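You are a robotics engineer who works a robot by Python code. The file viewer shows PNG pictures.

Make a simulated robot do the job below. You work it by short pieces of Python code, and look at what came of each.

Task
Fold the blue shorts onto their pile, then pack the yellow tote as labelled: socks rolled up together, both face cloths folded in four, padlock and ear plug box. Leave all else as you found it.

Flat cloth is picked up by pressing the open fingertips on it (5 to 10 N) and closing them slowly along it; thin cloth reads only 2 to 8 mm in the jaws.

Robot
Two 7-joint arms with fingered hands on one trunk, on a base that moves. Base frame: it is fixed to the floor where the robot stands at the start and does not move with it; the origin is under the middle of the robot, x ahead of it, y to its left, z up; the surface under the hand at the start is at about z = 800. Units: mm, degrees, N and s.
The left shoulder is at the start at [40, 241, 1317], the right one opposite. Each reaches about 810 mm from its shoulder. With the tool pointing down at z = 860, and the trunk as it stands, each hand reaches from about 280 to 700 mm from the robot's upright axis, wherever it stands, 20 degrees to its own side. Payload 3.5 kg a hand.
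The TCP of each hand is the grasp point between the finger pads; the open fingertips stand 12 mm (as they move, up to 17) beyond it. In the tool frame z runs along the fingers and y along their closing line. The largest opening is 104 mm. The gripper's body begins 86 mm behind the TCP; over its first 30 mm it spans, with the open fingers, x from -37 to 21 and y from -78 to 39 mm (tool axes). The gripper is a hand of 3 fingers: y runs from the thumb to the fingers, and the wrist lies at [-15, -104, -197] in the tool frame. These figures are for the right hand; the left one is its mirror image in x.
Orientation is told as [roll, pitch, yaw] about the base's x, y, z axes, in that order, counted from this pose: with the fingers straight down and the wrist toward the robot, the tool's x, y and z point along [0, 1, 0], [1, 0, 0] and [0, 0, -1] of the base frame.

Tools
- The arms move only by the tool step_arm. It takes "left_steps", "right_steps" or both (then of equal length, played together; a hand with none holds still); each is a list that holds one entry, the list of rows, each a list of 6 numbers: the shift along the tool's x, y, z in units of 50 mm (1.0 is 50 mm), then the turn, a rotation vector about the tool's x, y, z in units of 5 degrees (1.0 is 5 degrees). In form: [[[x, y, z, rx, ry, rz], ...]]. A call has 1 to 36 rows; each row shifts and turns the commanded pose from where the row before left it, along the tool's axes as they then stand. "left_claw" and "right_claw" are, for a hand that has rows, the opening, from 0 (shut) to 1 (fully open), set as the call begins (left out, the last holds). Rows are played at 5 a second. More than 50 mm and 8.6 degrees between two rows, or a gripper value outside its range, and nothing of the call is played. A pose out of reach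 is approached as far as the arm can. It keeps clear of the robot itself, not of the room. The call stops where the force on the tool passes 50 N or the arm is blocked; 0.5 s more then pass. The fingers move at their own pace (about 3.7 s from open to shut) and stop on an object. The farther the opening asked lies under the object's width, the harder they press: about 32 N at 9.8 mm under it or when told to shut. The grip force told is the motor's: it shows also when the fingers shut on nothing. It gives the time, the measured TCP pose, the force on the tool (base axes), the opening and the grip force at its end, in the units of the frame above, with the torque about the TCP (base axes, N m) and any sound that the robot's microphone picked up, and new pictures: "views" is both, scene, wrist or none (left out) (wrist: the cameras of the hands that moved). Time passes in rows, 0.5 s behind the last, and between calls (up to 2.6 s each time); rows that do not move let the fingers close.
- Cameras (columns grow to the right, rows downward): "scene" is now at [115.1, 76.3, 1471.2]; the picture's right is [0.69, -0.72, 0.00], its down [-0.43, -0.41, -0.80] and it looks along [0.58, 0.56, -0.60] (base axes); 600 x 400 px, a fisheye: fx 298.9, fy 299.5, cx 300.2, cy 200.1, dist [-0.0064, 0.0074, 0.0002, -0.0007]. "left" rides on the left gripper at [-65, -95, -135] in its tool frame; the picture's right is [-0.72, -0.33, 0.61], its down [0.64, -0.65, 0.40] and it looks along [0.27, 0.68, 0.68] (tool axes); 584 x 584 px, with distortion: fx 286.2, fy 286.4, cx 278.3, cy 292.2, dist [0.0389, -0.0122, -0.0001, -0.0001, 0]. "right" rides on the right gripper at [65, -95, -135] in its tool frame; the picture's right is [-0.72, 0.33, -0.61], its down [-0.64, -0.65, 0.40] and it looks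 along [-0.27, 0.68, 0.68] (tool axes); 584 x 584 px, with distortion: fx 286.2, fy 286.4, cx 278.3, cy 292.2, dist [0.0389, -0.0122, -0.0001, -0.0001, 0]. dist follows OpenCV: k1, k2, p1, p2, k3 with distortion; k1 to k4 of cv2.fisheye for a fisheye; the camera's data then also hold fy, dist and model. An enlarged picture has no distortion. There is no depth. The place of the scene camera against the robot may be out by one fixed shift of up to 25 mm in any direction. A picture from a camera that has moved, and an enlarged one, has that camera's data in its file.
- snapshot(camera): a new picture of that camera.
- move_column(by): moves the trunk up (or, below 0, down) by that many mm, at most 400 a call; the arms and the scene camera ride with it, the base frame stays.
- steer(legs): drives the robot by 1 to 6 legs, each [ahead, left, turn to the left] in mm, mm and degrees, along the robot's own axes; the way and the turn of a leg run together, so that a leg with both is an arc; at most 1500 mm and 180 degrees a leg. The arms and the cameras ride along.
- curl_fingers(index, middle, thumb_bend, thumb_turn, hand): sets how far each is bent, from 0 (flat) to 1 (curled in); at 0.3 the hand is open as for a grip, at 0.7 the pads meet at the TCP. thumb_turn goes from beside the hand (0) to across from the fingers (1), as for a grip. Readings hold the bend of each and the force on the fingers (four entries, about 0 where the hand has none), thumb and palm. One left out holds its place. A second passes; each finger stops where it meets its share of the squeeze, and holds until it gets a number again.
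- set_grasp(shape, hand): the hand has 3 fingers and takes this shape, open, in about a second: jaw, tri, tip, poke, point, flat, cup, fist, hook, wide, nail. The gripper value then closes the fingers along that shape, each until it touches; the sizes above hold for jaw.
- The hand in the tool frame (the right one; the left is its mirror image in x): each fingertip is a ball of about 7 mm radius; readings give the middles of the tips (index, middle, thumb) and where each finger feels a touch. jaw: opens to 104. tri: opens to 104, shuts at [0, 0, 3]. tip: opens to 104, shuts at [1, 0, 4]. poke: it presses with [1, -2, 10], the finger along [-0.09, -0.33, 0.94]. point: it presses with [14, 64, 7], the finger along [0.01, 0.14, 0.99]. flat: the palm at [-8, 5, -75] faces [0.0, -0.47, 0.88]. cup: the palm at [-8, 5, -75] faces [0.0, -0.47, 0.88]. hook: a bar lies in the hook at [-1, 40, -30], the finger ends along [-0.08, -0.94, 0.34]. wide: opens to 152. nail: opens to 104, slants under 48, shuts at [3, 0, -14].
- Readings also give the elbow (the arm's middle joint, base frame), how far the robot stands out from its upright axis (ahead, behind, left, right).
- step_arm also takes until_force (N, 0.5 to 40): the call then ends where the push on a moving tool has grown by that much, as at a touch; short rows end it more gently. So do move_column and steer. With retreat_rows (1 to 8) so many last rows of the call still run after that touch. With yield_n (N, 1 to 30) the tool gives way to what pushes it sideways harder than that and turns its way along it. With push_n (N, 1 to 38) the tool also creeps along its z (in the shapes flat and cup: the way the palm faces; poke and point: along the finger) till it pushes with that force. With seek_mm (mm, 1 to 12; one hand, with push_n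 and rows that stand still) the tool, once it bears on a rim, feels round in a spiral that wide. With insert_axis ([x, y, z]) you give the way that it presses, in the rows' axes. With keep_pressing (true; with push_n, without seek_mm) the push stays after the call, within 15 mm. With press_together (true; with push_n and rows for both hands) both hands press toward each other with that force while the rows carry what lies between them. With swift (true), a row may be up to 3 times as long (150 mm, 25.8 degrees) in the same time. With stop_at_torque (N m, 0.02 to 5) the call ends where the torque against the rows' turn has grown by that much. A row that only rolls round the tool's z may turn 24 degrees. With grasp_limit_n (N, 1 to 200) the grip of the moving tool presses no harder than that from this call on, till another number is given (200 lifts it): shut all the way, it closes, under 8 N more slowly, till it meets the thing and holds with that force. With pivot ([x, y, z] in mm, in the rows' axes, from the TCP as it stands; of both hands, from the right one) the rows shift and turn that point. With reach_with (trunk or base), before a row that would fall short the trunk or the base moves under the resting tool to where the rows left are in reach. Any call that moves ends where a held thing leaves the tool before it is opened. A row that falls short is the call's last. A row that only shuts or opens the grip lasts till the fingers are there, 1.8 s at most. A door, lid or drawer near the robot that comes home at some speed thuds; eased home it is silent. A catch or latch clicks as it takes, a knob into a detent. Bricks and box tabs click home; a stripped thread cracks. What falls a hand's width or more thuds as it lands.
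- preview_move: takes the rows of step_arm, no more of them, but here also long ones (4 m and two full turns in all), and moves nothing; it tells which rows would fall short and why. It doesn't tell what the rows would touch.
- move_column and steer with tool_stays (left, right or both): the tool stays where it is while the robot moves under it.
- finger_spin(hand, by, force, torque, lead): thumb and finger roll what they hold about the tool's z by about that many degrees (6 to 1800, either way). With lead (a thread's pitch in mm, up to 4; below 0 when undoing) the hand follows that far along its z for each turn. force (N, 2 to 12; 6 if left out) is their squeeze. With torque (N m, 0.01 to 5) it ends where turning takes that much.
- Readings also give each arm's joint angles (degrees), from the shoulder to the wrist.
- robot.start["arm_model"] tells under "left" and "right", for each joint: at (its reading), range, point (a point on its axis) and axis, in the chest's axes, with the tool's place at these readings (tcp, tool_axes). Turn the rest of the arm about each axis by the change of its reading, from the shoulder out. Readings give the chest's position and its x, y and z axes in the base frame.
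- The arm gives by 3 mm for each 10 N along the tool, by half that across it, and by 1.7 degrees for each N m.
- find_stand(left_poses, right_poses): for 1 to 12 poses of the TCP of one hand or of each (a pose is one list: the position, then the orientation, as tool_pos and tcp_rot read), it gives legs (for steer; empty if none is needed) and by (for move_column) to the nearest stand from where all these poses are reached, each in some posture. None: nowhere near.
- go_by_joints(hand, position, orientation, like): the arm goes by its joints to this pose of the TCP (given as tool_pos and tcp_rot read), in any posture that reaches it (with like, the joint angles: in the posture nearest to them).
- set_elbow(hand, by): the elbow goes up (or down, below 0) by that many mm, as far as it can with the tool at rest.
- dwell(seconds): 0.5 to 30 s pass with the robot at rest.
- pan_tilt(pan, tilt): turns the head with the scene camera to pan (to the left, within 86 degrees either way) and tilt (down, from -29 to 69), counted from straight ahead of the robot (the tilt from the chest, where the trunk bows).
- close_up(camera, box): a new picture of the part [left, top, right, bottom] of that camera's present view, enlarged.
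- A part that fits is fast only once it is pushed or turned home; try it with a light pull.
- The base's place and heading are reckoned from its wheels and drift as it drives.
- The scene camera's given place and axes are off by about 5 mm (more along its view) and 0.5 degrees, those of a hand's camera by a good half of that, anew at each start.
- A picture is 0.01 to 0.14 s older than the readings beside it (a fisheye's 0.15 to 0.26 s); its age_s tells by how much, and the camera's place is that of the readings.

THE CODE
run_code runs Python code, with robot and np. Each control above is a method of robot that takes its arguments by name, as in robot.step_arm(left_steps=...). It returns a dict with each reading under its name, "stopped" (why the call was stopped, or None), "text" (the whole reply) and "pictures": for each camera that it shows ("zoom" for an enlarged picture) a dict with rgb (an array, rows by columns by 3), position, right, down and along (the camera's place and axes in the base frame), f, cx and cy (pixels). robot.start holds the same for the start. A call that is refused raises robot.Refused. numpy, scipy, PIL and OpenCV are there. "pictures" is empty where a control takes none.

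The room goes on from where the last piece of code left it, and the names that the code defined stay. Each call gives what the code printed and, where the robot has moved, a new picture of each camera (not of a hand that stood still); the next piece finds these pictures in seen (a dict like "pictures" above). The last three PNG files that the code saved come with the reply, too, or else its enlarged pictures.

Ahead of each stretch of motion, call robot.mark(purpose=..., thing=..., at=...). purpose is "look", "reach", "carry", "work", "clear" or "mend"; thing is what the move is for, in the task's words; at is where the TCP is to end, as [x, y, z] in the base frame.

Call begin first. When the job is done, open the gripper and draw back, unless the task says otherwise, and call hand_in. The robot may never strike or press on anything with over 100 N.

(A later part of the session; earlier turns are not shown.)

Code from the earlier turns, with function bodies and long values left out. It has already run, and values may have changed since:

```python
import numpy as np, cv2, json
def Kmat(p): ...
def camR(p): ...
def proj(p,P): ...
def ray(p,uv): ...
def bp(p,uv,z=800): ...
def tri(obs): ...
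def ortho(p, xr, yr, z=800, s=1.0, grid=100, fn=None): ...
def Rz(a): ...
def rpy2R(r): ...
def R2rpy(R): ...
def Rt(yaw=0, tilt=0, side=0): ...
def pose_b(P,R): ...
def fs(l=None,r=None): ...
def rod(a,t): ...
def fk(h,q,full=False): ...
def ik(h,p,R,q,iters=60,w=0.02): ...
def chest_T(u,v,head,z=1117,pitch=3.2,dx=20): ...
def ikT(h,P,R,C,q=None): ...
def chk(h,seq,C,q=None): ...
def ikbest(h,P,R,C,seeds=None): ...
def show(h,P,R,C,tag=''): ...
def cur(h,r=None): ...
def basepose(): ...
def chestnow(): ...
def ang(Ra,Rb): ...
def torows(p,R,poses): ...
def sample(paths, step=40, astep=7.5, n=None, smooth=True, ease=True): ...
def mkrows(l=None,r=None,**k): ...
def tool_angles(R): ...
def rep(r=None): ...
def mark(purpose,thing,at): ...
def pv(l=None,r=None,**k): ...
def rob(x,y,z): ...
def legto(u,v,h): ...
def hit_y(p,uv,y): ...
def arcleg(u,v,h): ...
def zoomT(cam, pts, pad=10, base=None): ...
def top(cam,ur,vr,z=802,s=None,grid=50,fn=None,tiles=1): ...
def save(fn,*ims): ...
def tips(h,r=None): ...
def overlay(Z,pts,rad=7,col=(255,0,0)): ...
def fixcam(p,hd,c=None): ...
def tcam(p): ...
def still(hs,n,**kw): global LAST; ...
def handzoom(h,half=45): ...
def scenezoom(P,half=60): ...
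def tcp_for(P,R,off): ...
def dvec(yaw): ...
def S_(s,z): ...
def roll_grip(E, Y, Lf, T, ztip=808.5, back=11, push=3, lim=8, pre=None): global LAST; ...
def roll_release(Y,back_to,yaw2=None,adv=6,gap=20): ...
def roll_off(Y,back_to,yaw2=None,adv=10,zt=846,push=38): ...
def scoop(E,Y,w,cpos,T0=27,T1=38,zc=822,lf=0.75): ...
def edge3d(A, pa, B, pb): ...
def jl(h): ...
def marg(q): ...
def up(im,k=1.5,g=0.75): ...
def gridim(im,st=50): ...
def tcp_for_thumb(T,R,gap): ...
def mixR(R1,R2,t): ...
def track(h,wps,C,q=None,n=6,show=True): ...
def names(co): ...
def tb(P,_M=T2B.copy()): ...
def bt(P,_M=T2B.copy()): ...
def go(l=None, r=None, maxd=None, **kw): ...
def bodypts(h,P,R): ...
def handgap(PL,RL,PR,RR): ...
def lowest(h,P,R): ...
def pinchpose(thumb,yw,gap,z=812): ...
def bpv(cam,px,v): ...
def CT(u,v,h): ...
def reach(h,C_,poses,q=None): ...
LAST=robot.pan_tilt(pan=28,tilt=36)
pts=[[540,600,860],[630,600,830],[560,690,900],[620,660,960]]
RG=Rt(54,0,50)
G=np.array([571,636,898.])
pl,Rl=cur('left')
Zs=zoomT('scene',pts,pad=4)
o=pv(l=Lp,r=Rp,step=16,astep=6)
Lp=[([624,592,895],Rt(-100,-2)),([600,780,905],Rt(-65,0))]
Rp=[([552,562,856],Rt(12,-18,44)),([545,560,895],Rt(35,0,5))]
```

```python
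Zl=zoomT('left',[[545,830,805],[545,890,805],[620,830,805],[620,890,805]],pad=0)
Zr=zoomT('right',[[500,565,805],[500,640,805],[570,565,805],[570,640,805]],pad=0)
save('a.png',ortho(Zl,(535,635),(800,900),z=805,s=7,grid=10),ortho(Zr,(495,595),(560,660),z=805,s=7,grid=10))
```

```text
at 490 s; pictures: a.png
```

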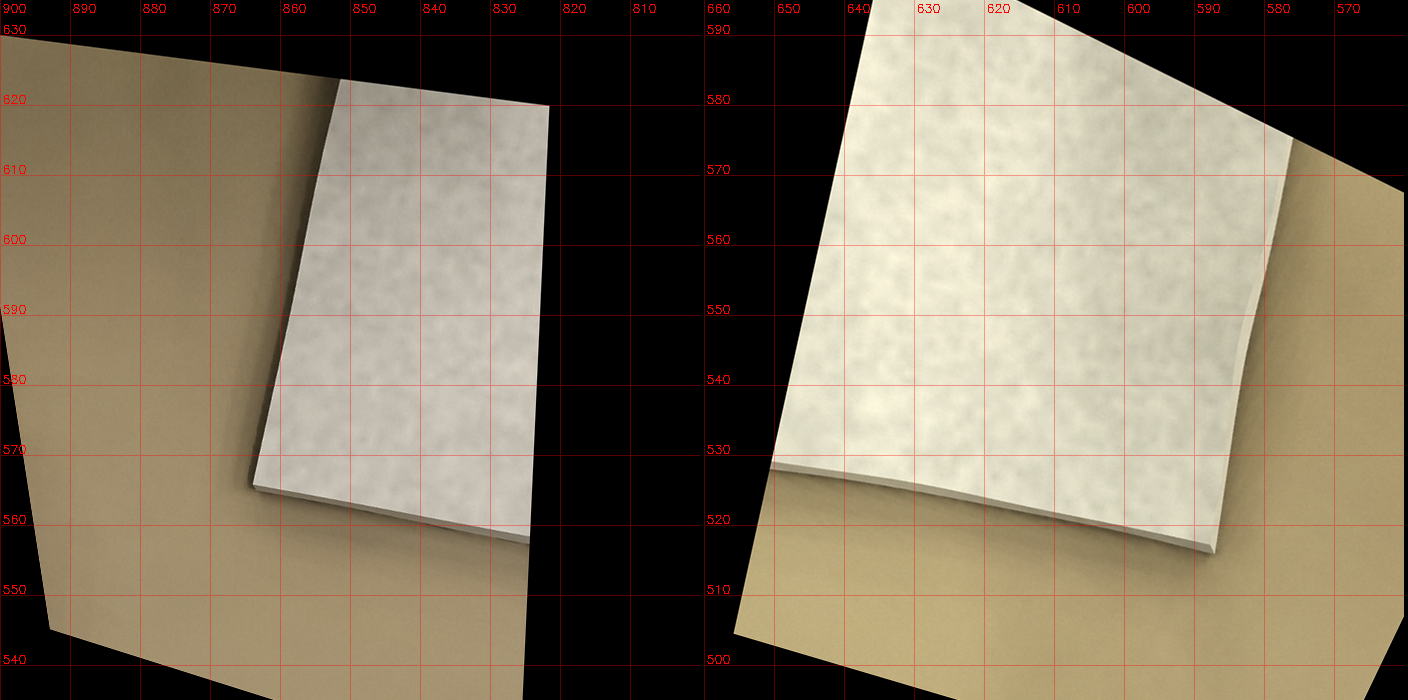

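```python
PL=np.r_[np.array([566,864.])+30*dvec(-56)[:2],823]; PR=np.r_[np.array([517,587.5])+30*dvec(34)[:2],823]
Lp=[(PL+[3,-8,28],Rt(-58)),(PL,Rt(-56))]; Rp=[(PR+[0,-6,28],Rt(34)),(PR,Rt(34))]
print(handgap(PL,Rt(-56),PR,Rt(34)))
o=pv(l=Lp,r=Rp,step=20)
if 'short' not in o['text']:
    mark('reach','near corners of the white face cloth',PL-[0,0,8])
    go(l=Lp,r=Rp,lc=0.30,rc=0.30,step=20,quiet=True)
    still(['left','right'],6,push_n=6); rep()
    rows=[[0,3.3/50,0,0,0,0]]*4+[[0.]*6]*5
    LAST=robot.step_arm(left_steps=[rows],right_steps=[rows],left_claw=0.0,right_claw=0.0,push_n=6,grasp_limit_n=24); rep()
    print(LAST['left_fingertips'],LAST['right_fingertips'])
    save('a.png',up(handzoom('left',50),1.3,1.0),up(handzoom('right',50),1.3,1.0))
```

```text
176.66812275162312
7 rows: every row is in reach
left fingertips at the last pose, as now bent (base frame): [[228.0, 981.0, 819.0], [238.0, 996.0, 819.0], [191.0, 1013.0, 820.0]]
right fingertips at the last pose, as now bent (base frame): [[273.0, 789.0, 819.0], [287.0, 780.0, 819.0], [251.0, 746.0, 820.0]]
t 493.3 stopped: None | base [111.8 782.6 -19.5]
left [582.2 839.2 814.7] rpy [  0.   -0.1 -56. ] F [0.3 0.5 4. ] gap 31.7 grip 0.0 ff [0.1, 0.0, 0.0, 0.0, 0.0, 0.0] 
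    q [ 83.  73. -90. 136.  50. -50.  38.] elb [ 483. 1204. 1065.]
right [541.9 605.  814.9] rpy [-0.  -0.3 34.1] F [ 0.1 -0.2  6.5] gap 29.6 grip 0.1 ff [0.0, 0.0, 0.0, 0.0, 0.0, 0.1] 
    q [ 104.   32. -111.  117.   53.  -43.   49.] elb [ 332.  303. 1102.]
['left_mean force: [0.34, 0.08, 2.38]', 'right_mean force: [0.41, 0.65, 2.94]', "left joints allow a turn about the tool's z of: [220.0, -120.0]", "right joints allow a turn about the tool's z of: [140.0, -20.0]", 'stops so far: 1']
t 495.7 stopped: None | base [111.8 782.6 -19.5]
left [589.2 828.4 814.3] rpy [  0.   -0.1 -56. ] F [ 0.5 -0.1  4.9] gap 0.0 grip 24.1 ff [0.0, 0.1, 0.0, 0.0, 0.0, 0.1] 
    q [ 83.  70. -90. 134.  50. -50.  39.] elb [ 493. 1194. 1061.]
right [552.4 613.  815.5] rpy [ 0.1 -0.3 34.2] F [-3.1 -0.2  6.4] gap 0.0 grip 23.5 ff [0.0, 0.0, 0.0, 0.0, 0.1, 0.1] 
    q [ 104.   30. -110.  115.   55.  -42.   48.] elb [ 342.  312. 1102.]
['left_mean force: [0.1, -0.52, 6.04]', 'right_mean force: [0.49, 0.93, 6.1]', "left joints allow a turn about the tool's z of: [210.0, -120.0]", "right joints allow a turn about the tool's z of: [140.0, -20.0]", 'stops so far: 1']
[[-6.6, 0.2, 3.1], [10.3, -2.6, 3.3], [1.1, -3.7, 2.8]] [[6.9, 4.2, 4.1], [-10.4, 5.4, 4.2], [-0.3, -9.7, 4.4]]
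at 496 s; pictures: scene, right, left, a.png
```

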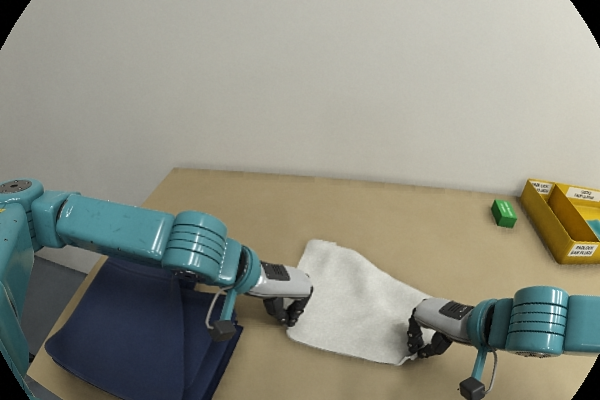

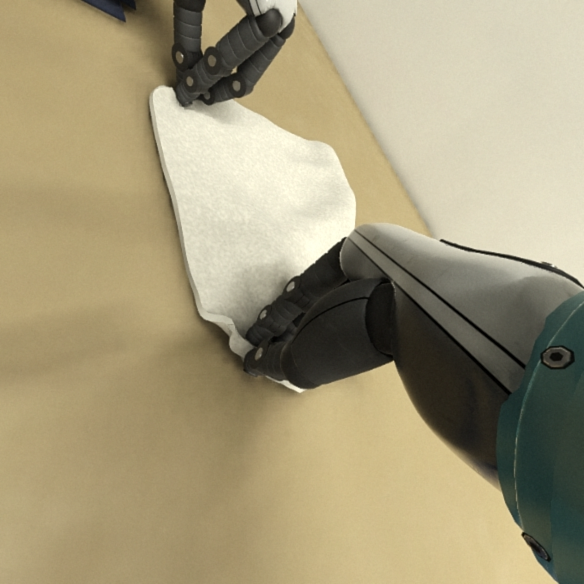

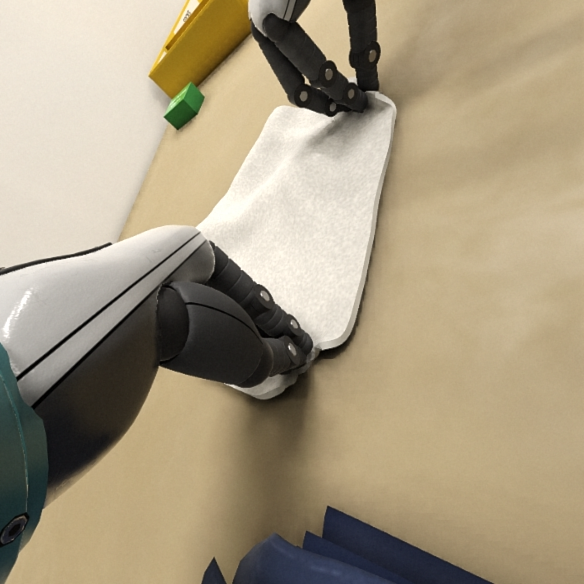

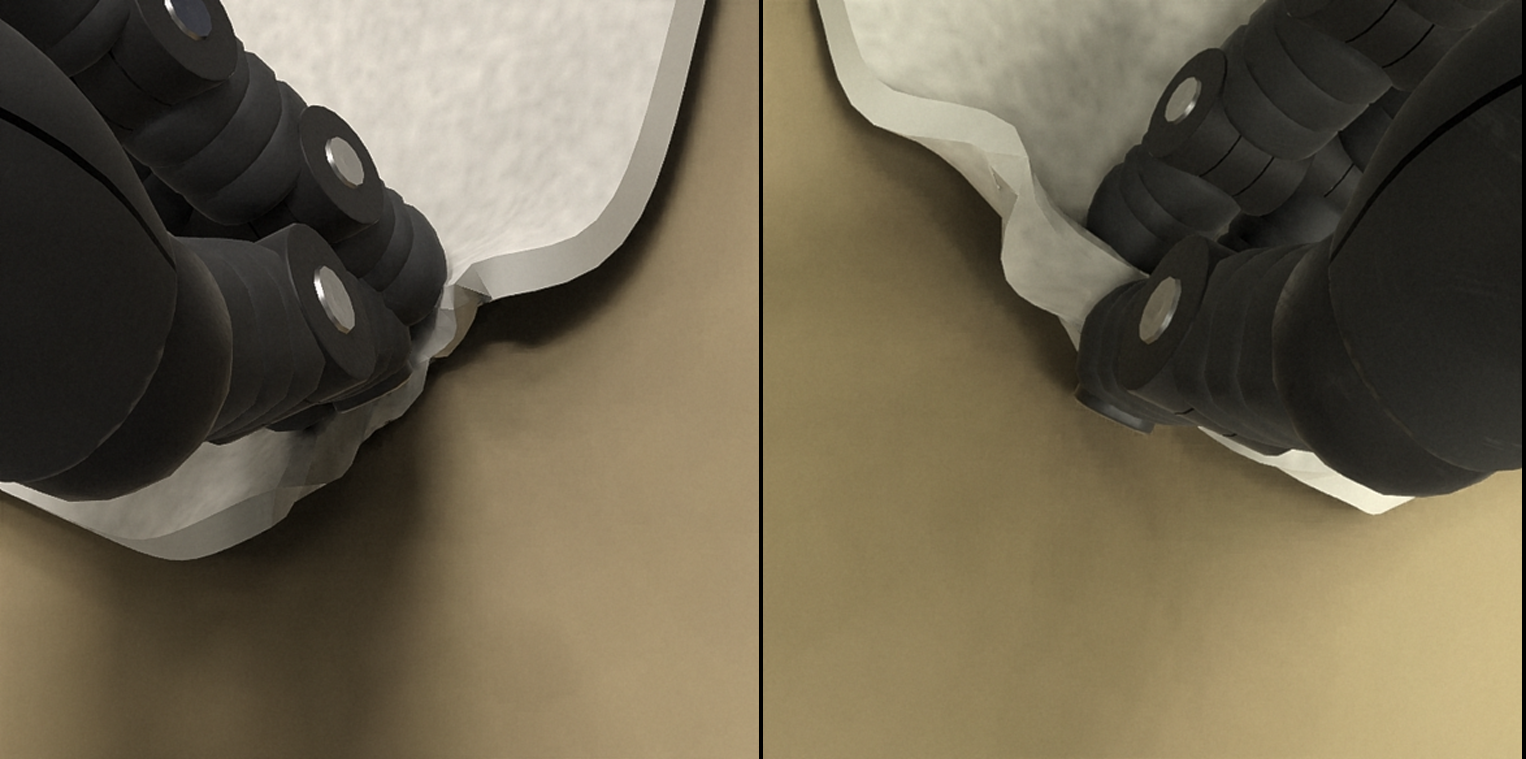

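```python
pl,Rl=cur('left'); pr,Rr=cur('right')
mark('work','white face cloth: spread it',pl+[0,0,35])
go(l=[(pl+[0,0,35],None)],r=[(pr+[0,0,35],None)],step=10)
print(LAST['left_fingertips'],LAST['right_fingertips'])
save('a.png',up(handzoom('left',60),1.3,1.0),up(handzoom('right',60),1.3,1.0))
```

```text
t 497.5 stopped: None | base [111.8 782.6 -19.5]
left [589.3 828.6 847.1] rpy [ -0.1   0.  -56. ] F [ 0.4 -0.4 -0.7] gap 0.0 grip 3.1 ff [0.0, 0.0, 0.0, 0.0, 0.0, 0.0] 
    q [ 87.  71. -87. 136.  57. -54.  37.] elb [ 491. 1197. 1072.]
right [552.  611.9 847.5] rpy [-0.  -0.1 34.1] F [ 0.2  0.6 -0.9] gap 0.0 grip 23.7 ff [0.1, 0.0, 0.1, 0.1, 0.0, 0.0] 
    q [ 108.   31. -108.  117.   61.  -44.   46.] elb [ 338.  308. 1122.]
["left joints allow a turn about the tool's z of: [210.0, -120.0]", "right joints allow a turn about the tool's z of: [140.0, -190.0]", 'stops so far: 1']
[[-6.2, 3.5, 3.4], [10.4, 2.4, 4.0], [0.9, -4.7, 2.8]] [[6.0, 2.8, 4.0], [-10.4, 5.4, 4.2], [-1.3, -8.9, 3.6]]
at 498 s; pictures: scene, right, left, a.png
```

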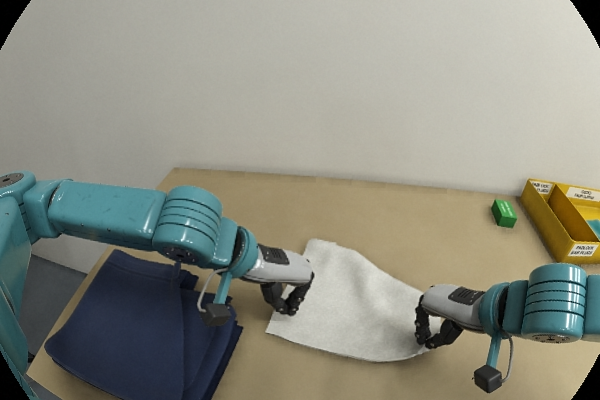

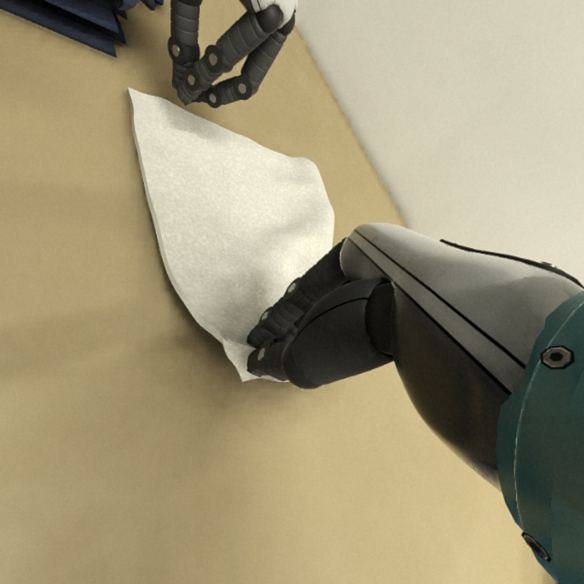

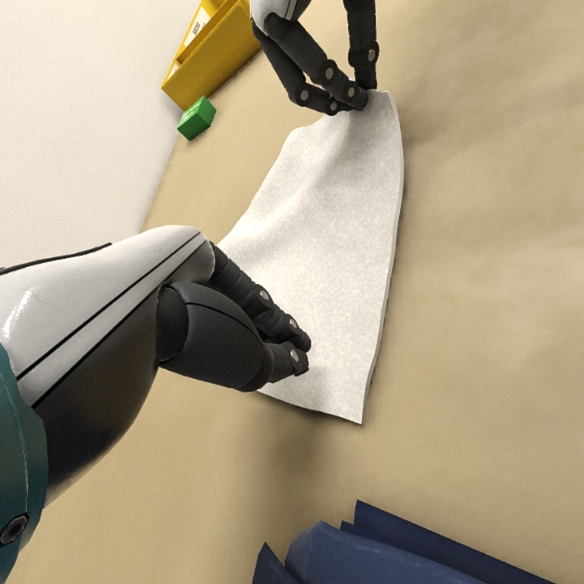

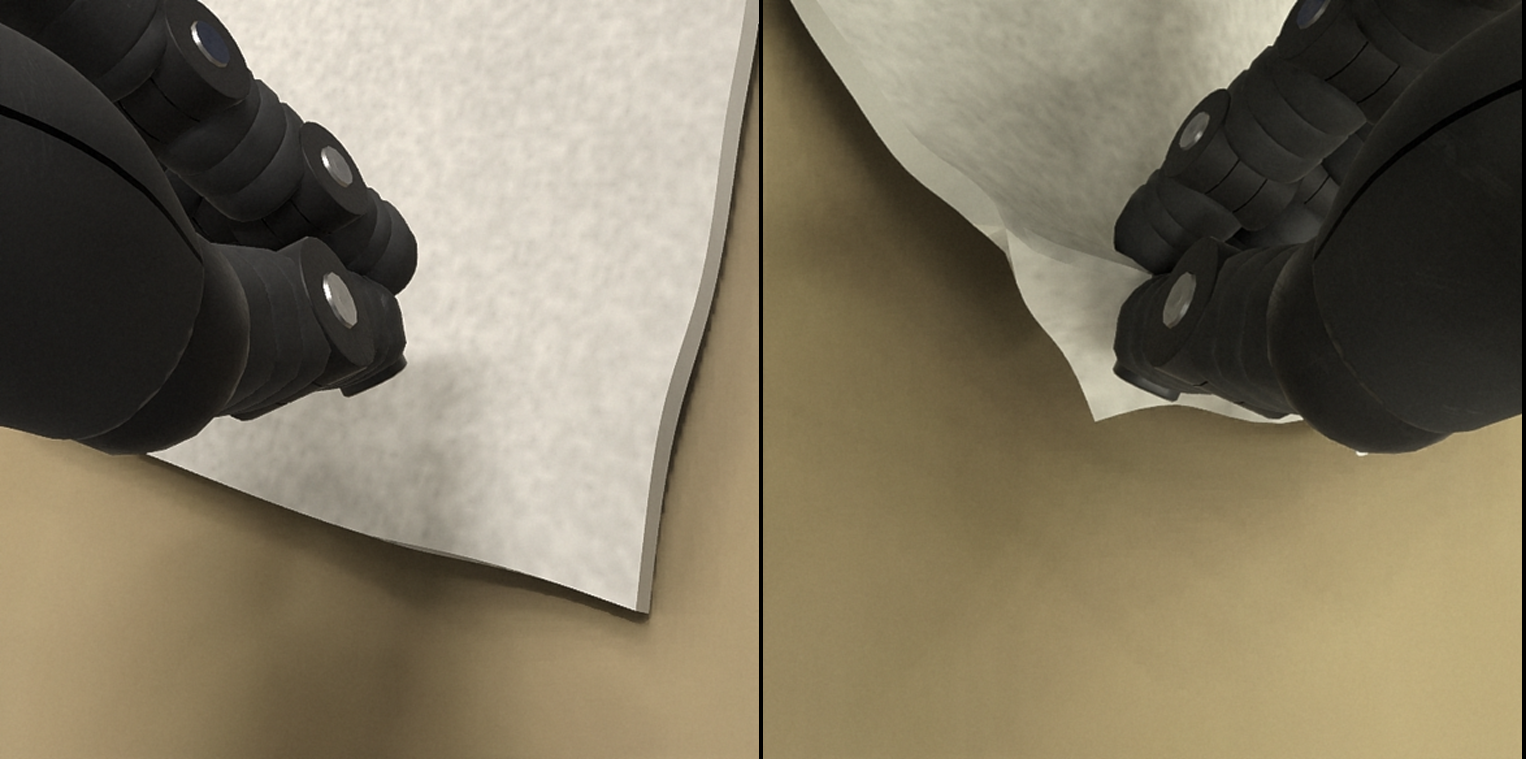

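```python
Zl=zoomT('left',[[545,830,805],[545,890,805],[620,830,805],[620,890,805]],pad=0)
im=ortho(Zl,(535,635),(800,900),z=805,s=7,grid=0)
g=im.astype(int); m=((g[...,2]>0.78*g[...,0])&(g.sum(2)>330)).astype(np.uint8)
m=cv2.morphologyEx(m,cv2.MORPH_OPEN,np.ones((5,5)))
rr,cc=np.nonzero(m); uu=635-rr/7; vv=900-cc/7
k=np.argmin(uu*dvec(-56)[0]+vv*dvec(-56)[1]); W4=np.array([uu[k],vv[k]]); print(W4)
save('a.png',ortho(Zl,(535,635),(800,900),z=805,s=7,grid=10))
```

```text
[558.7 863.1]
at 500 s; pictures: a.png
```

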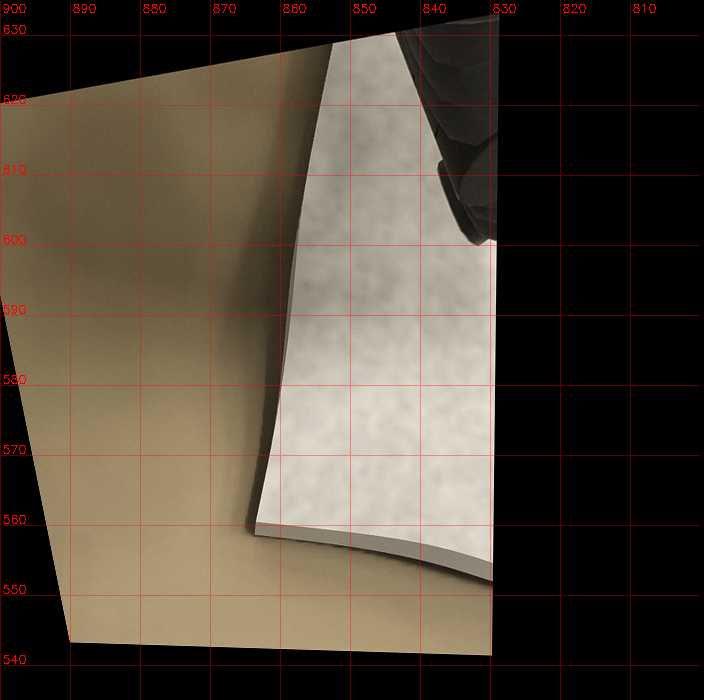

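```python
PL=np.r_[np.array([560.5,863.5])+36.5*dvec(-55)[:2],823]
pr,Rr=cur('right')
mark('mend','left corner of the white face cloth',PL-[0,0,8])
go(l=[(PL,Rt(-55))],r=[(pr+[0,10,-6],None)],lc=0.37,n=6,quiet=True)
still(['left'],6,push_n=7); rep()
still(['left'],10,push_n=7,left_claw=0.0,grasp_limit_n=22); rep()
print(LAST['left_fingertips'],LAST['right_fingertips'])
save('a.png',up(handzoom('left',50),1.3,1.0))
```

```text
t 503.4 stopped: None | base [111.8 782.6 -19.5]
left [581.9 833.3 814.4] rpy [ -0.   -0.3 -55. ] F [-0.6 -0.1  7.7] gap 37.2 grip 0.0 ff [0.0, 0.0, 0.0, 0.0, 0.1, 0.0] 
    q [ 81.  72. -89. 136.  48. -51.  41.] elb [ 487. 1200. 1060.]
right [551.7 622.1 841.2] rpy [-0.  -0.1 34.1] F [0.8 0.  0.7] gap 0.0 grip 23.6 ff [0.0, 0.0, 0.0, 0.0, 0.1, 0.0] 
    q [ 107.   29. -108.  116.   59.  -45.   48.] elb [ 344.  315. 1116.]
['left_mean force: [0.22, 0.15, 3.6]', 'right_mean force: [0.67, 0.2, 0.56]', "left joints allow a turn about the tool's z of: [220.0, -110.0]", 'stops so far: 1']
t 507.3 stopped: None | base [111.8 782.6 -19.5]
left [581.  832.9 814.5] rpy [  0.   -0.2 -55. ] F [ 0.4 -0.4  7.1] gap 0.0 grip 22.0 ff [0.1, 0.1, 0.0, 0.0, 0.0, 0.1] 
    q [ 81.  72. -89. 137.  48. -51.  41.] elb [ 487. 1199. 1060.]
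right [551.7 622.1 841.3] rpy [-0.  -0.1 34.1] F [0.7 0.  0.7] gap 0.0 grip 24.0 ff [0.1, 0.1, 0.0, 0.0, 0.1, 0.1] 
    q [ 107.   29. -108.  116.   59.  -45.   48.] elb [ 344.  315. 1116.]
['left_mean force: [-0.06, -0.38, 6.71]', 'right_mean force: [0.61, 0.3, 0.62]', "left joints allow a turn about the tool's z of: [220.0, -110.0]", 'stops so far: 1']
[[-6.3, -0.5, 2.6], [11.8, 2.6, 2.2], [4.7, -2.0, 1.6]] [[6.0, 2.8, 4.0], [-10.4, 5.4, 4.2], [-1.3, -8.9, 3.6]]
at 507 s; pictures: scene, right, left, a.png
```

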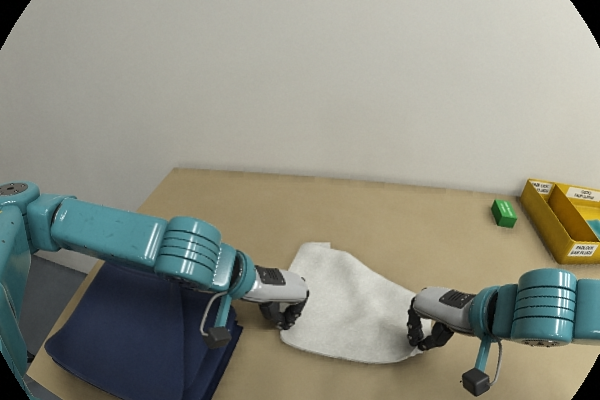

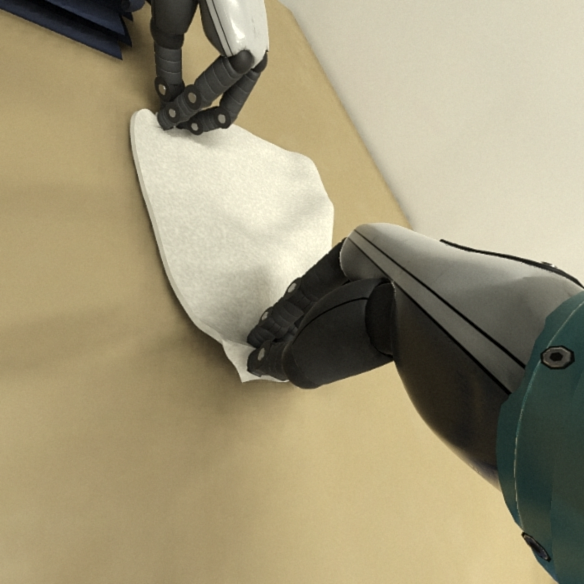

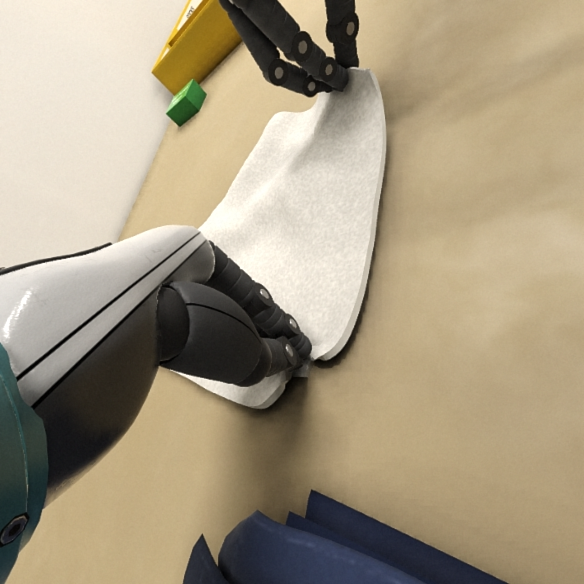

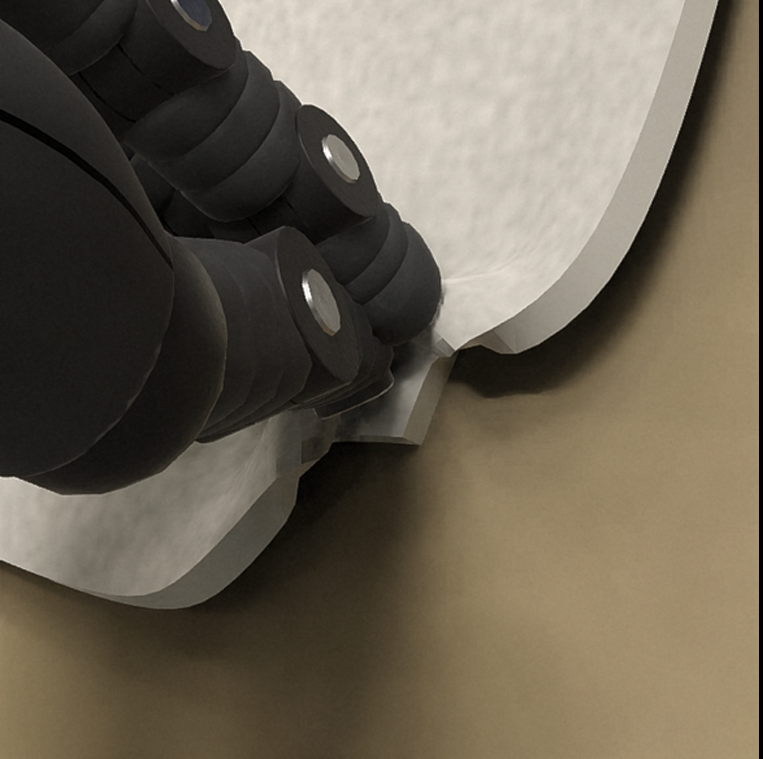

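```python
pl,Rl=cur('left'); pr,Rr=cur('right')
Lp=[(pl+[0,0,16],Rt(-62)),([570,825,856],Rt(-98))]
Rp=[([542,604,828],Rt(40)),([535,618,856],Rt(78))]
track('right',Rp+[([535,620,814],Rt(80))],chestnow()); track('left',Lp+[([570,825,814],Rt(-100))],chestnow())
o=pv(l=Lp,r=Rp,step=12,astep=6)
if 'short' not in o['text']:
    mark('mend','near corners of the white face cloth',Lp[-1][0])
    go(l=Lp[:1],r=Rp[:1],lc=0.39,n=4,quiet=True)
    go(l=Lp[1:],r=Rp[1:],rc=0.39,step=12,astep=6)
    Zl=zoomT('left',[[535,800,805],[535,890,805],[620,800,805],[620,890,805]],pad=0)
    Zr=zoomT('right',[[500,565,805],[500,660,805],[580,565,805],[580,660,805]],pad=0)
    save('a.png',ortho(Zl,(520,640),(780,900),z=805,s=6,grid=10),ortho(Zr,(480,600),(555,675),z=805,s=6,grid=10))
```

```text
right [542 604 828] err 0 0 [ 102.   34. -105.  116.   62.  -44.   34.] elb [ 325.  297. 1094.] wr [ 472.  525. 1025.]
right [535 618 856] err 0 0 [100.  31. -96. 103. 106. -50. -33.] elb [ 339.  310. 1089.] wr [ 528.  513. 1053.]
right [535 620 814] err 0 0 [ 92.  30. -94. 100. 101. -51. -37.] elb [ 339.  316. 1052.] wr [ 532.  514. 1011.]
left [581. 833. 830.] err 0 0 [ 82.  73. -86. 135.  59. -50.  28.] elb [ 484. 1203. 1066.] wr [ 545.  932. 1028.]
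left [570 825 856] err 0 0 [ 86.  69. -82. 125.  98. -54. -29.] elb [ 501. 1188. 1070.] wr [ 600.  926. 1053.]
left [570 825 814] err 0 0 [ 79.  67. -82. 121.  95. -51. -34.] elb [ 502. 1183. 1051.] wr [ 603.  925. 1011.]
10 rows: every row is in reach
left fingertips at the last pose, as now bent (base frame): [[200.0, 982.0, 850.0], [218.0, 983.0, 850.0], [209.0, 985.0, 851.0]]
right fingertips at the last pose, as now bent (base frame): [[248.0, 779.0, 852.0], [263.0, 785.0, 852.0], [258.0, 769.0, 852.0]]
t 510.6 stopped: None | base [111.8 782.6 -19.5]
left [569.9 824.7 855.7] rpy [ -0.4   0.  -98. ] F [ 0.2 -0.2 -0.5] gap 41.2 grip 0.0 ff [0.1, 0.0, 0.1, 0.1, 0.1, 0.0] 
    q [ 89.  69. -85. 124.  99. -53. -29.] elb [ 502. 1187. 1074.]
right [534.4 618.2 856.3] rpy [ 0.2  0.2 78.5] F [0.8 0.6 0. ] gap 41.8 grip 0.0 ff [0.0, 0.0, 0.0, 0.0, 0.0, 0.1] 
    q [ 106.   30. -103.  103.  111.  -46.  -36.] elb [ 343.  313. 1111.]
["left joints allow a turn about the tool's z of: [180.0, -50.0]", "right joints allow a turn about the tool's z of: [20.0, -150.0]", 'stops so far: 1']
at 511 s; pictures: scene, right, left, a.png
```

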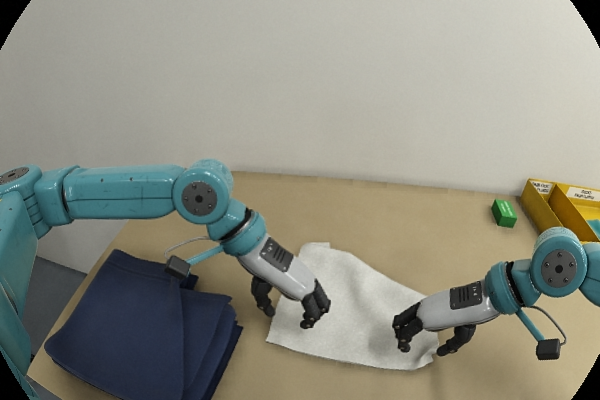

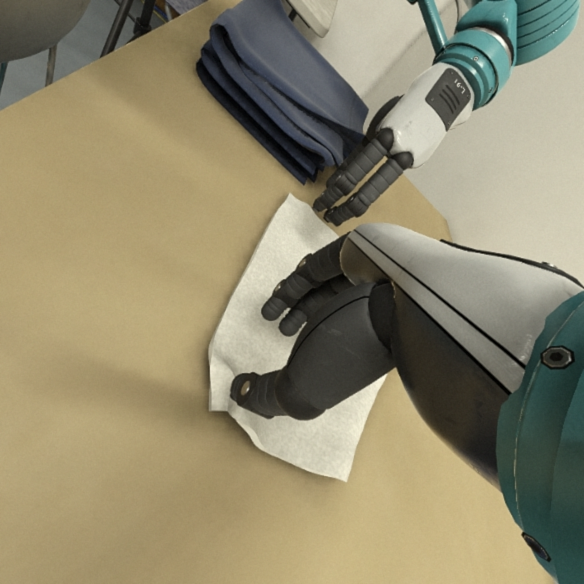

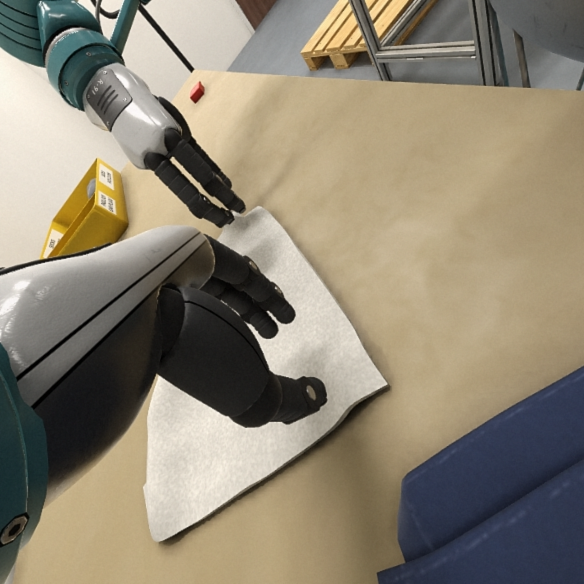

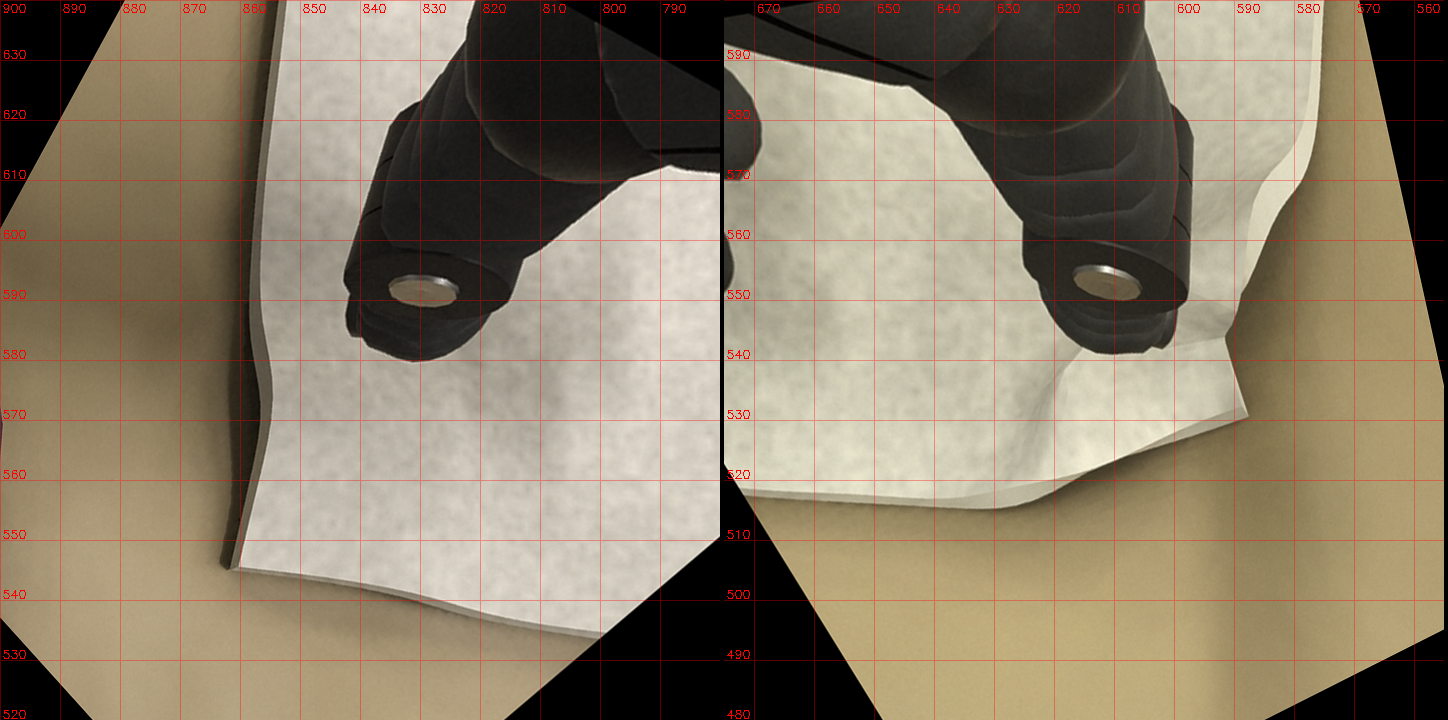

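```python
PL=np.array([555,825.4,823]); PR=np.array([536,622,824.])
mark('reach','near corners of the white face cloth',PL-[0,0,8])
go(l=[(PL,Rt(-100))],r=[(PR,Rt(89))],step=12,quiet=True)
still(['left','right'],6,push_n=6); rep()
rows=[[0,2.8/50,0,0,0,0]]*5+[[0.]*6]*6
LAST=robot.step_arm(left_steps=[rows],right_steps=[rows],left_claw=0.0,right_claw=0.0,push_n=6,grasp_limit_n=24); rep()
print(LAST['left_fingertips'],LAST['right_fingertips'])
save('a.png',up(handzoom('left',50),1.3,1.0),up(handzoom('right',50),1.3,1.0))
```

```text
t 513.7 stopped: None | base [111.8 782.6 -19.5]
left [554.7 825.1 814.4] rpy [   0.3    0.  -100. ] F [-0.8  0.2  7.7] gap 39.7 grip 0.1 ff [0.0, 0.0, 0.1, 0.0, 0.1, 0.0] 
    q [ 84.  68. -88. 125.  93. -48. -31.] elb [ 500. 1187. 1060.]
right [536.4 622.8 815.3] rpy [-0.2 -0.2 89. ] F [0.5 0.5 6.5] gap 39.3 grip 0.0 ff [0.0, 0.0, 0.0, 0.0, 0.0, 0.1] 
    q [  99.   26. -102.   95.  115.  -50.  -53.] elb [ 355.  328. 1078.]
['left_mean force: [-0.12, -0.25, 2.91]', 'right_mean force: [0.38, 0.6, 3.02]', "left joints allow a turn about the tool's z of: [180.0, -50.0]", "right joints allow a turn about the tool's z of: [20.0, -140.0]", 'stops so far: 1']
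t 516.4 stopped: None | base [111.8 782.6 -19.5]
left [552.  810.6 814.8] rpy [   0.2   -0.1 -100.1] F [-0.8 -3.   3.9] gap 0.0 grip 24.3 ff [0.1, 0.0, 0.0, 0.0, 0.0, 0.0] 
    q [ 84.  66. -88. 125.  91. -48. -28.] elb [ 509. 1177. 1057.]
right [536.5 637.6 816.4] rpy [-0.1 -0.2 89. ] F [0.2 3.5 5.5] gap 0.0 grip 24.3 ff [0.1, 0.1, 0.0, 0.1, 0.0, 0.1] 
    q [  99.   24. -102.   95.  114.  -49.  -50.] elb [ 362.  336. 1078.]
['left_mean force: [0.57, -2.49, 5.55]', 'right_mean force: [-0.53, 3.19, 5.94]', "left joints allow a turn about the tool's z of: [180.0, -50.0]", "right joints allow a turn about the tool's z of: [20.0, -140.0]", 'stops so far: 1']
[[-5.3, 3.0, 4.3], [10.8, 4.9, 3.3], [0.4, -10.5, 2.8]] [[4.7, 5.3, 4.0], [-10.8, 7.9, 4.9], [-1.3, -11.1, 3.5]]
at 516 s; pictures: scene, right, left, a.png
```

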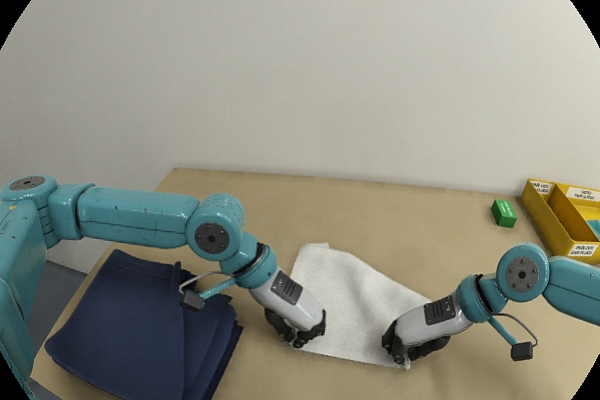

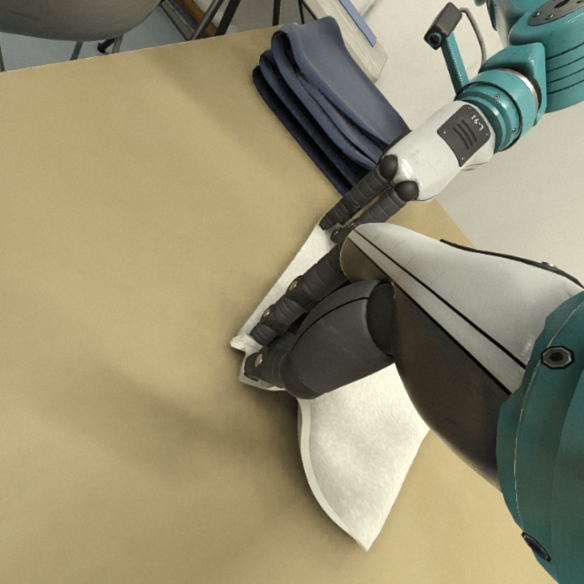

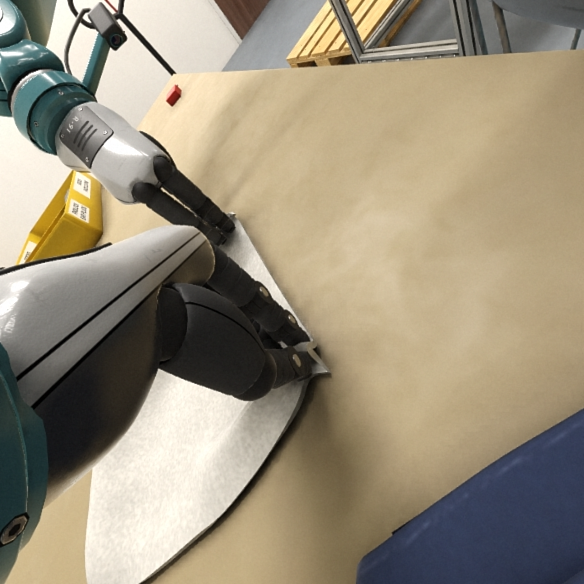

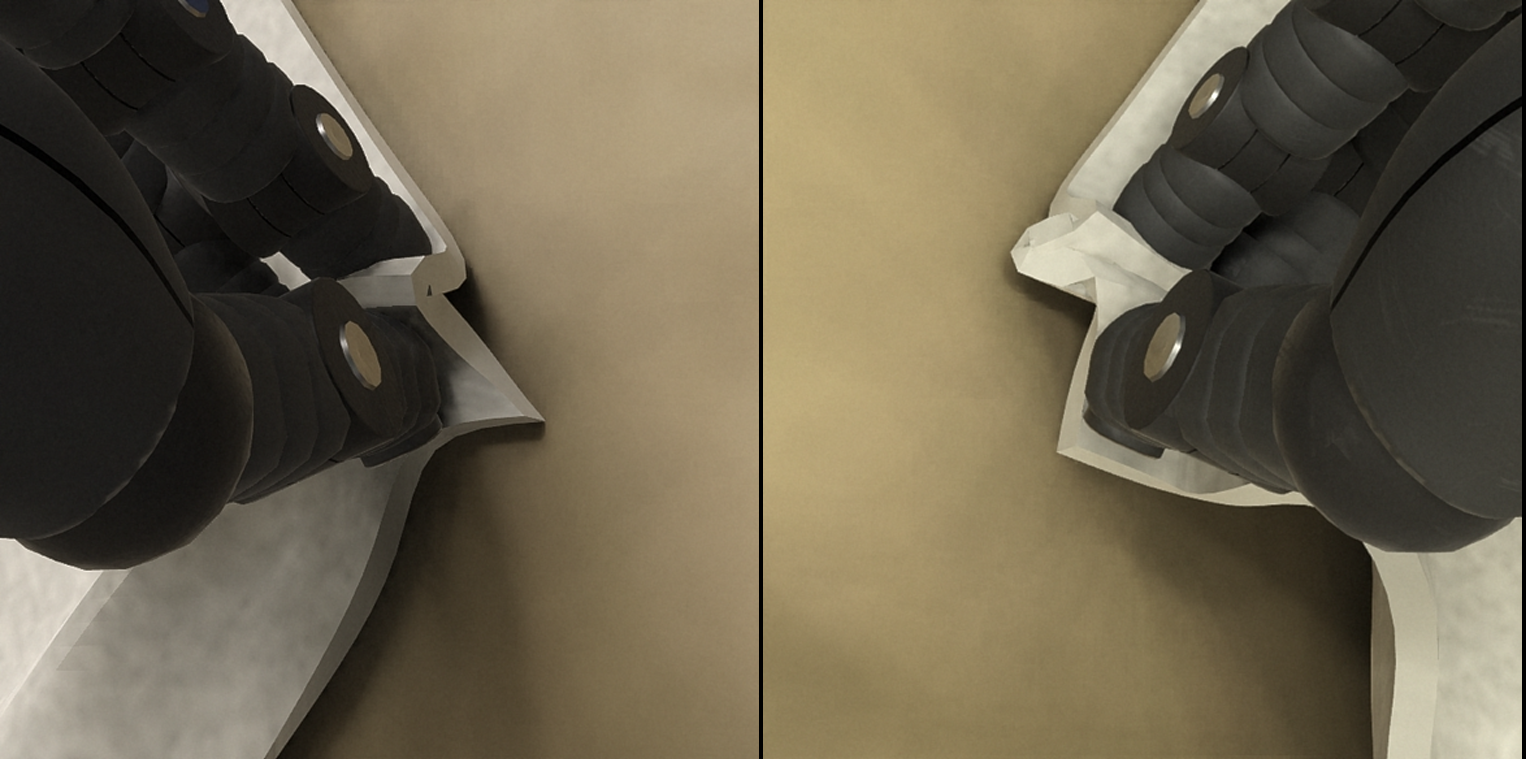

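```python
def relb(x,y,z):
    u_,v_,h_=basepose(); return np.r_[np.array([u_,v_])+(Rz(np.radians(h_))@np.array([x,y,0.]))[:2],z]
Lp=[([562,790,880],Rt(-100)),([590,735,1000],Rt(-98,3)),(relb(495,88,1100),Rt(-94,5))]
Rp=[([540,617,880],Rt(82)),([548,565,1000],Rt(68,3)),(relb(495,-88,1100),Rt(55,5))]
print([round(np.linalg.norm(np.array(a[0])-b[0])) for a,b in zip(Lp,Rp)],[round(handgap(*a,*b)) for a,b in zip(Lp,Rp)])
track('right',Rp,chestnow()); track('left',Lp,chestnow())
o=pv(l=Lp,r=Rp,step=24,astep=5)
if 'short' not in o['text']:
    mark('work','white face cloth: spread it',Lp[-1][0])
    go(l=Lp,r=Rp,step=24,astep=5,hold=1)
    print(LAST['left_fingertips'],LAST['right_fingertips'])
    LAST=robot.pan_tilt(pan=0,tilt=46)
```

```text
[174, 175, 176] [124, 131, 134]
right [540 617 880] err 0 0 [102.  30. -94. 100. 111. -55. -39.] elb [ 343.  314. 1099.] wr [ 540.  511. 1077.]
right [ 548  565 1000] err 0 0 [110.  39. -83. 102. 115. -64. -26.] elb [ 304.  282. 1139.] wr [ 519.  453. 1191.]
right [ 549.  534. 1100.] err 0 0 [117.  42. -75.  99. 115. -71. -13.] elb [ 285.  276. 1174.] wr [ 492.  426. 1287.]
left [562 790 880] err 0 0 [ 90.  62. -80. 124.  97. -57. -23.] elb [ 524. 1161. 1072.] wr [ 595.  890. 1077.]
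left [ 590  735 1000] err 0 0 [101.  50. -71. 113. 107. -68. -16.] elb [ 560. 1107. 1108.] wr [ 621.  846. 1191.]
left [ 608.  700. 1100.] err 0 0 [111.  40. -66.  99. 110. -76. -10.] elb [ 574. 1059. 1153.] wr [ 631.  820. 1287.]
15 rows: every row is in reach
left fingertips at the last pose, as now bent (base frame): [[285.0, 877.0, 1093.0], [302.0, 882.0, 1094.0], [287.0, 891.0, 1093.0]]
right fingertips at the last pose, as now bent (base frame): [[296.0, 712.0, 1093.0], [311.0, 709.0, 1093.0], [298.0, 693.0, 1093.0]]
t 520.1 stopped: None | base [111.8 782.6 -19.5]
left [ 607.6  699.9 1097.5] rpy [ -0.1  -4.8 -94.2] F [-1.5 -3.3 -0.9] gap 0.0 grip 23.9 ff [0.1, 0.0, 0.1, 0.1, 0.1, 0.0] 
    q [115.  41. -71.  99. 113. -73. -11.] elb [ 571. 1064. 1164.]
right [ 548.6  533.7 1097.4] rpy [-0.1 -4.8 54.6] F [2.3 3.7 0.1] gap 0.0 grip 24.3 ff [0.1, 0.1, 0.0, 0.0, 0.0, 0.0] 
    q [130.  43. -92.  99. 124. -63. -17.] elb [ 265.  278. 1212.]
["left joints allow a turn about the tool's z of: [90.0, -200.0]", "right joints allow a turn about the tool's z of: [200.0, -90.0]", 'stops so far: 1']
[[-5.3, 3.0, 4.3], [13.0, 4.1, 3.4], [1.2, -9.4, 2.9]] [[6.4, 5.3, 4.1], [-11.2, 7.5, 5.3], [-3.7, -12.3, 3.3]]
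at 522 s; pictures: scene, right, left
```

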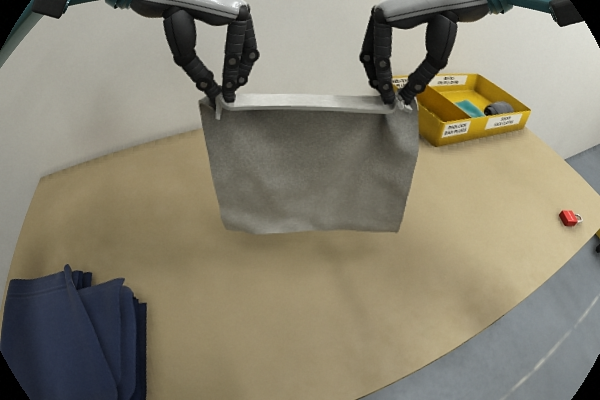

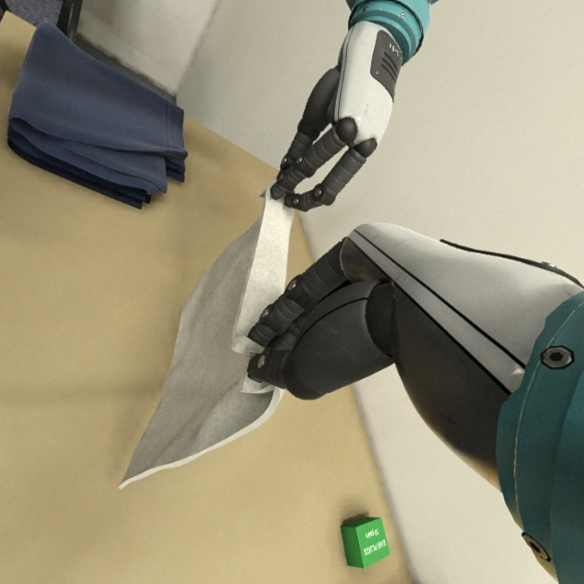

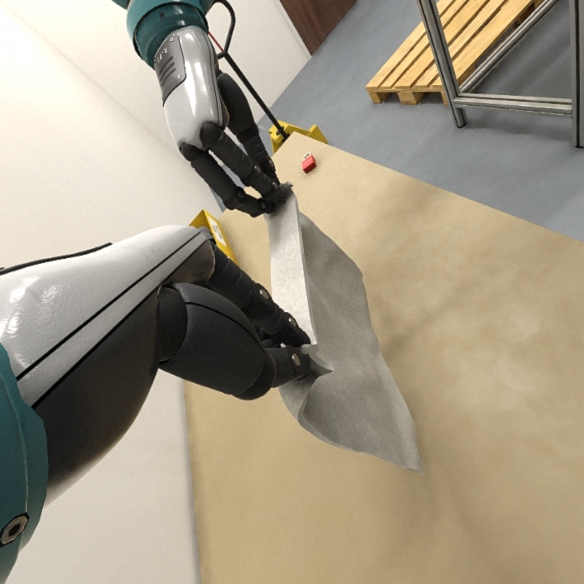

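```python
mark('work','white face cloth: draw it over the table edge',[288,560,885])
LAST=robot.steer(legs=[arcleg(-205,475,0)]); rep()
if not LAST['stopped']:
    Lp=[(relb(488,86.5,885),Rt(basepose()[2]-76,5))]; Rp=[(relb(488,-86.5,885),Rt(basepose()[2]+74,5))]
    S=tcam(LAST['pictures']['scene']); print('table edge',[np.round(bp(S,p_,800)[0]) for p_ in [(300,229),(150,226)]])
    save('a.png',top('scene',(250,450),(150,800),z=800,s=1.6))
    o=pv(l=Lp,r=Rp,step=25)
```

```text
t 524.6 stopped: None | base [-201.9  467.6    0.9]
left [ 296.7  561.5 1097.6] rpy [ -0.1  -4.8 -73.9] F [-0.3 -3.1  0.1] gap 0.0 grip 24.3 ff [0.1, 0.0, 0.1, 0.0, 0.0, 0.0] 
    q [115.  41. -71.  99. 113. -73. -11.] elb [ 135.  890. 1164.]
right [ 299.3  384.9 1097.7] rpy [-0.1 -4.8 74.9] F [0.5 3.4 0.1] gap 0.0 grip 23.8 ff [0.0, 0.0, 0.1, 0.1, 0.1, 0.1] 
    q [130.  43. -92.  99. 124. -63. -17.] elb [ 123.   47. 1213.]
['stops so far: 1']
table edge [array([360., 484., 800.]), array([357., 786., 800.])]
10 rows: every row is in reach
left fingertips at the last pose, as now bent (base frame): [[42.0, 623.0, 881.0], [58.0, 632.0, 882.0], [42.0, 637.0, 881.0]]
right fingertips at the last pose, as now bent (base frame): [[108.0, 474.0, 881.0], [124.0, 480.0, 880.0], [118.0, 459.0, 881.0]]
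at 525 s; pictures: scene, right, left, a.png
```

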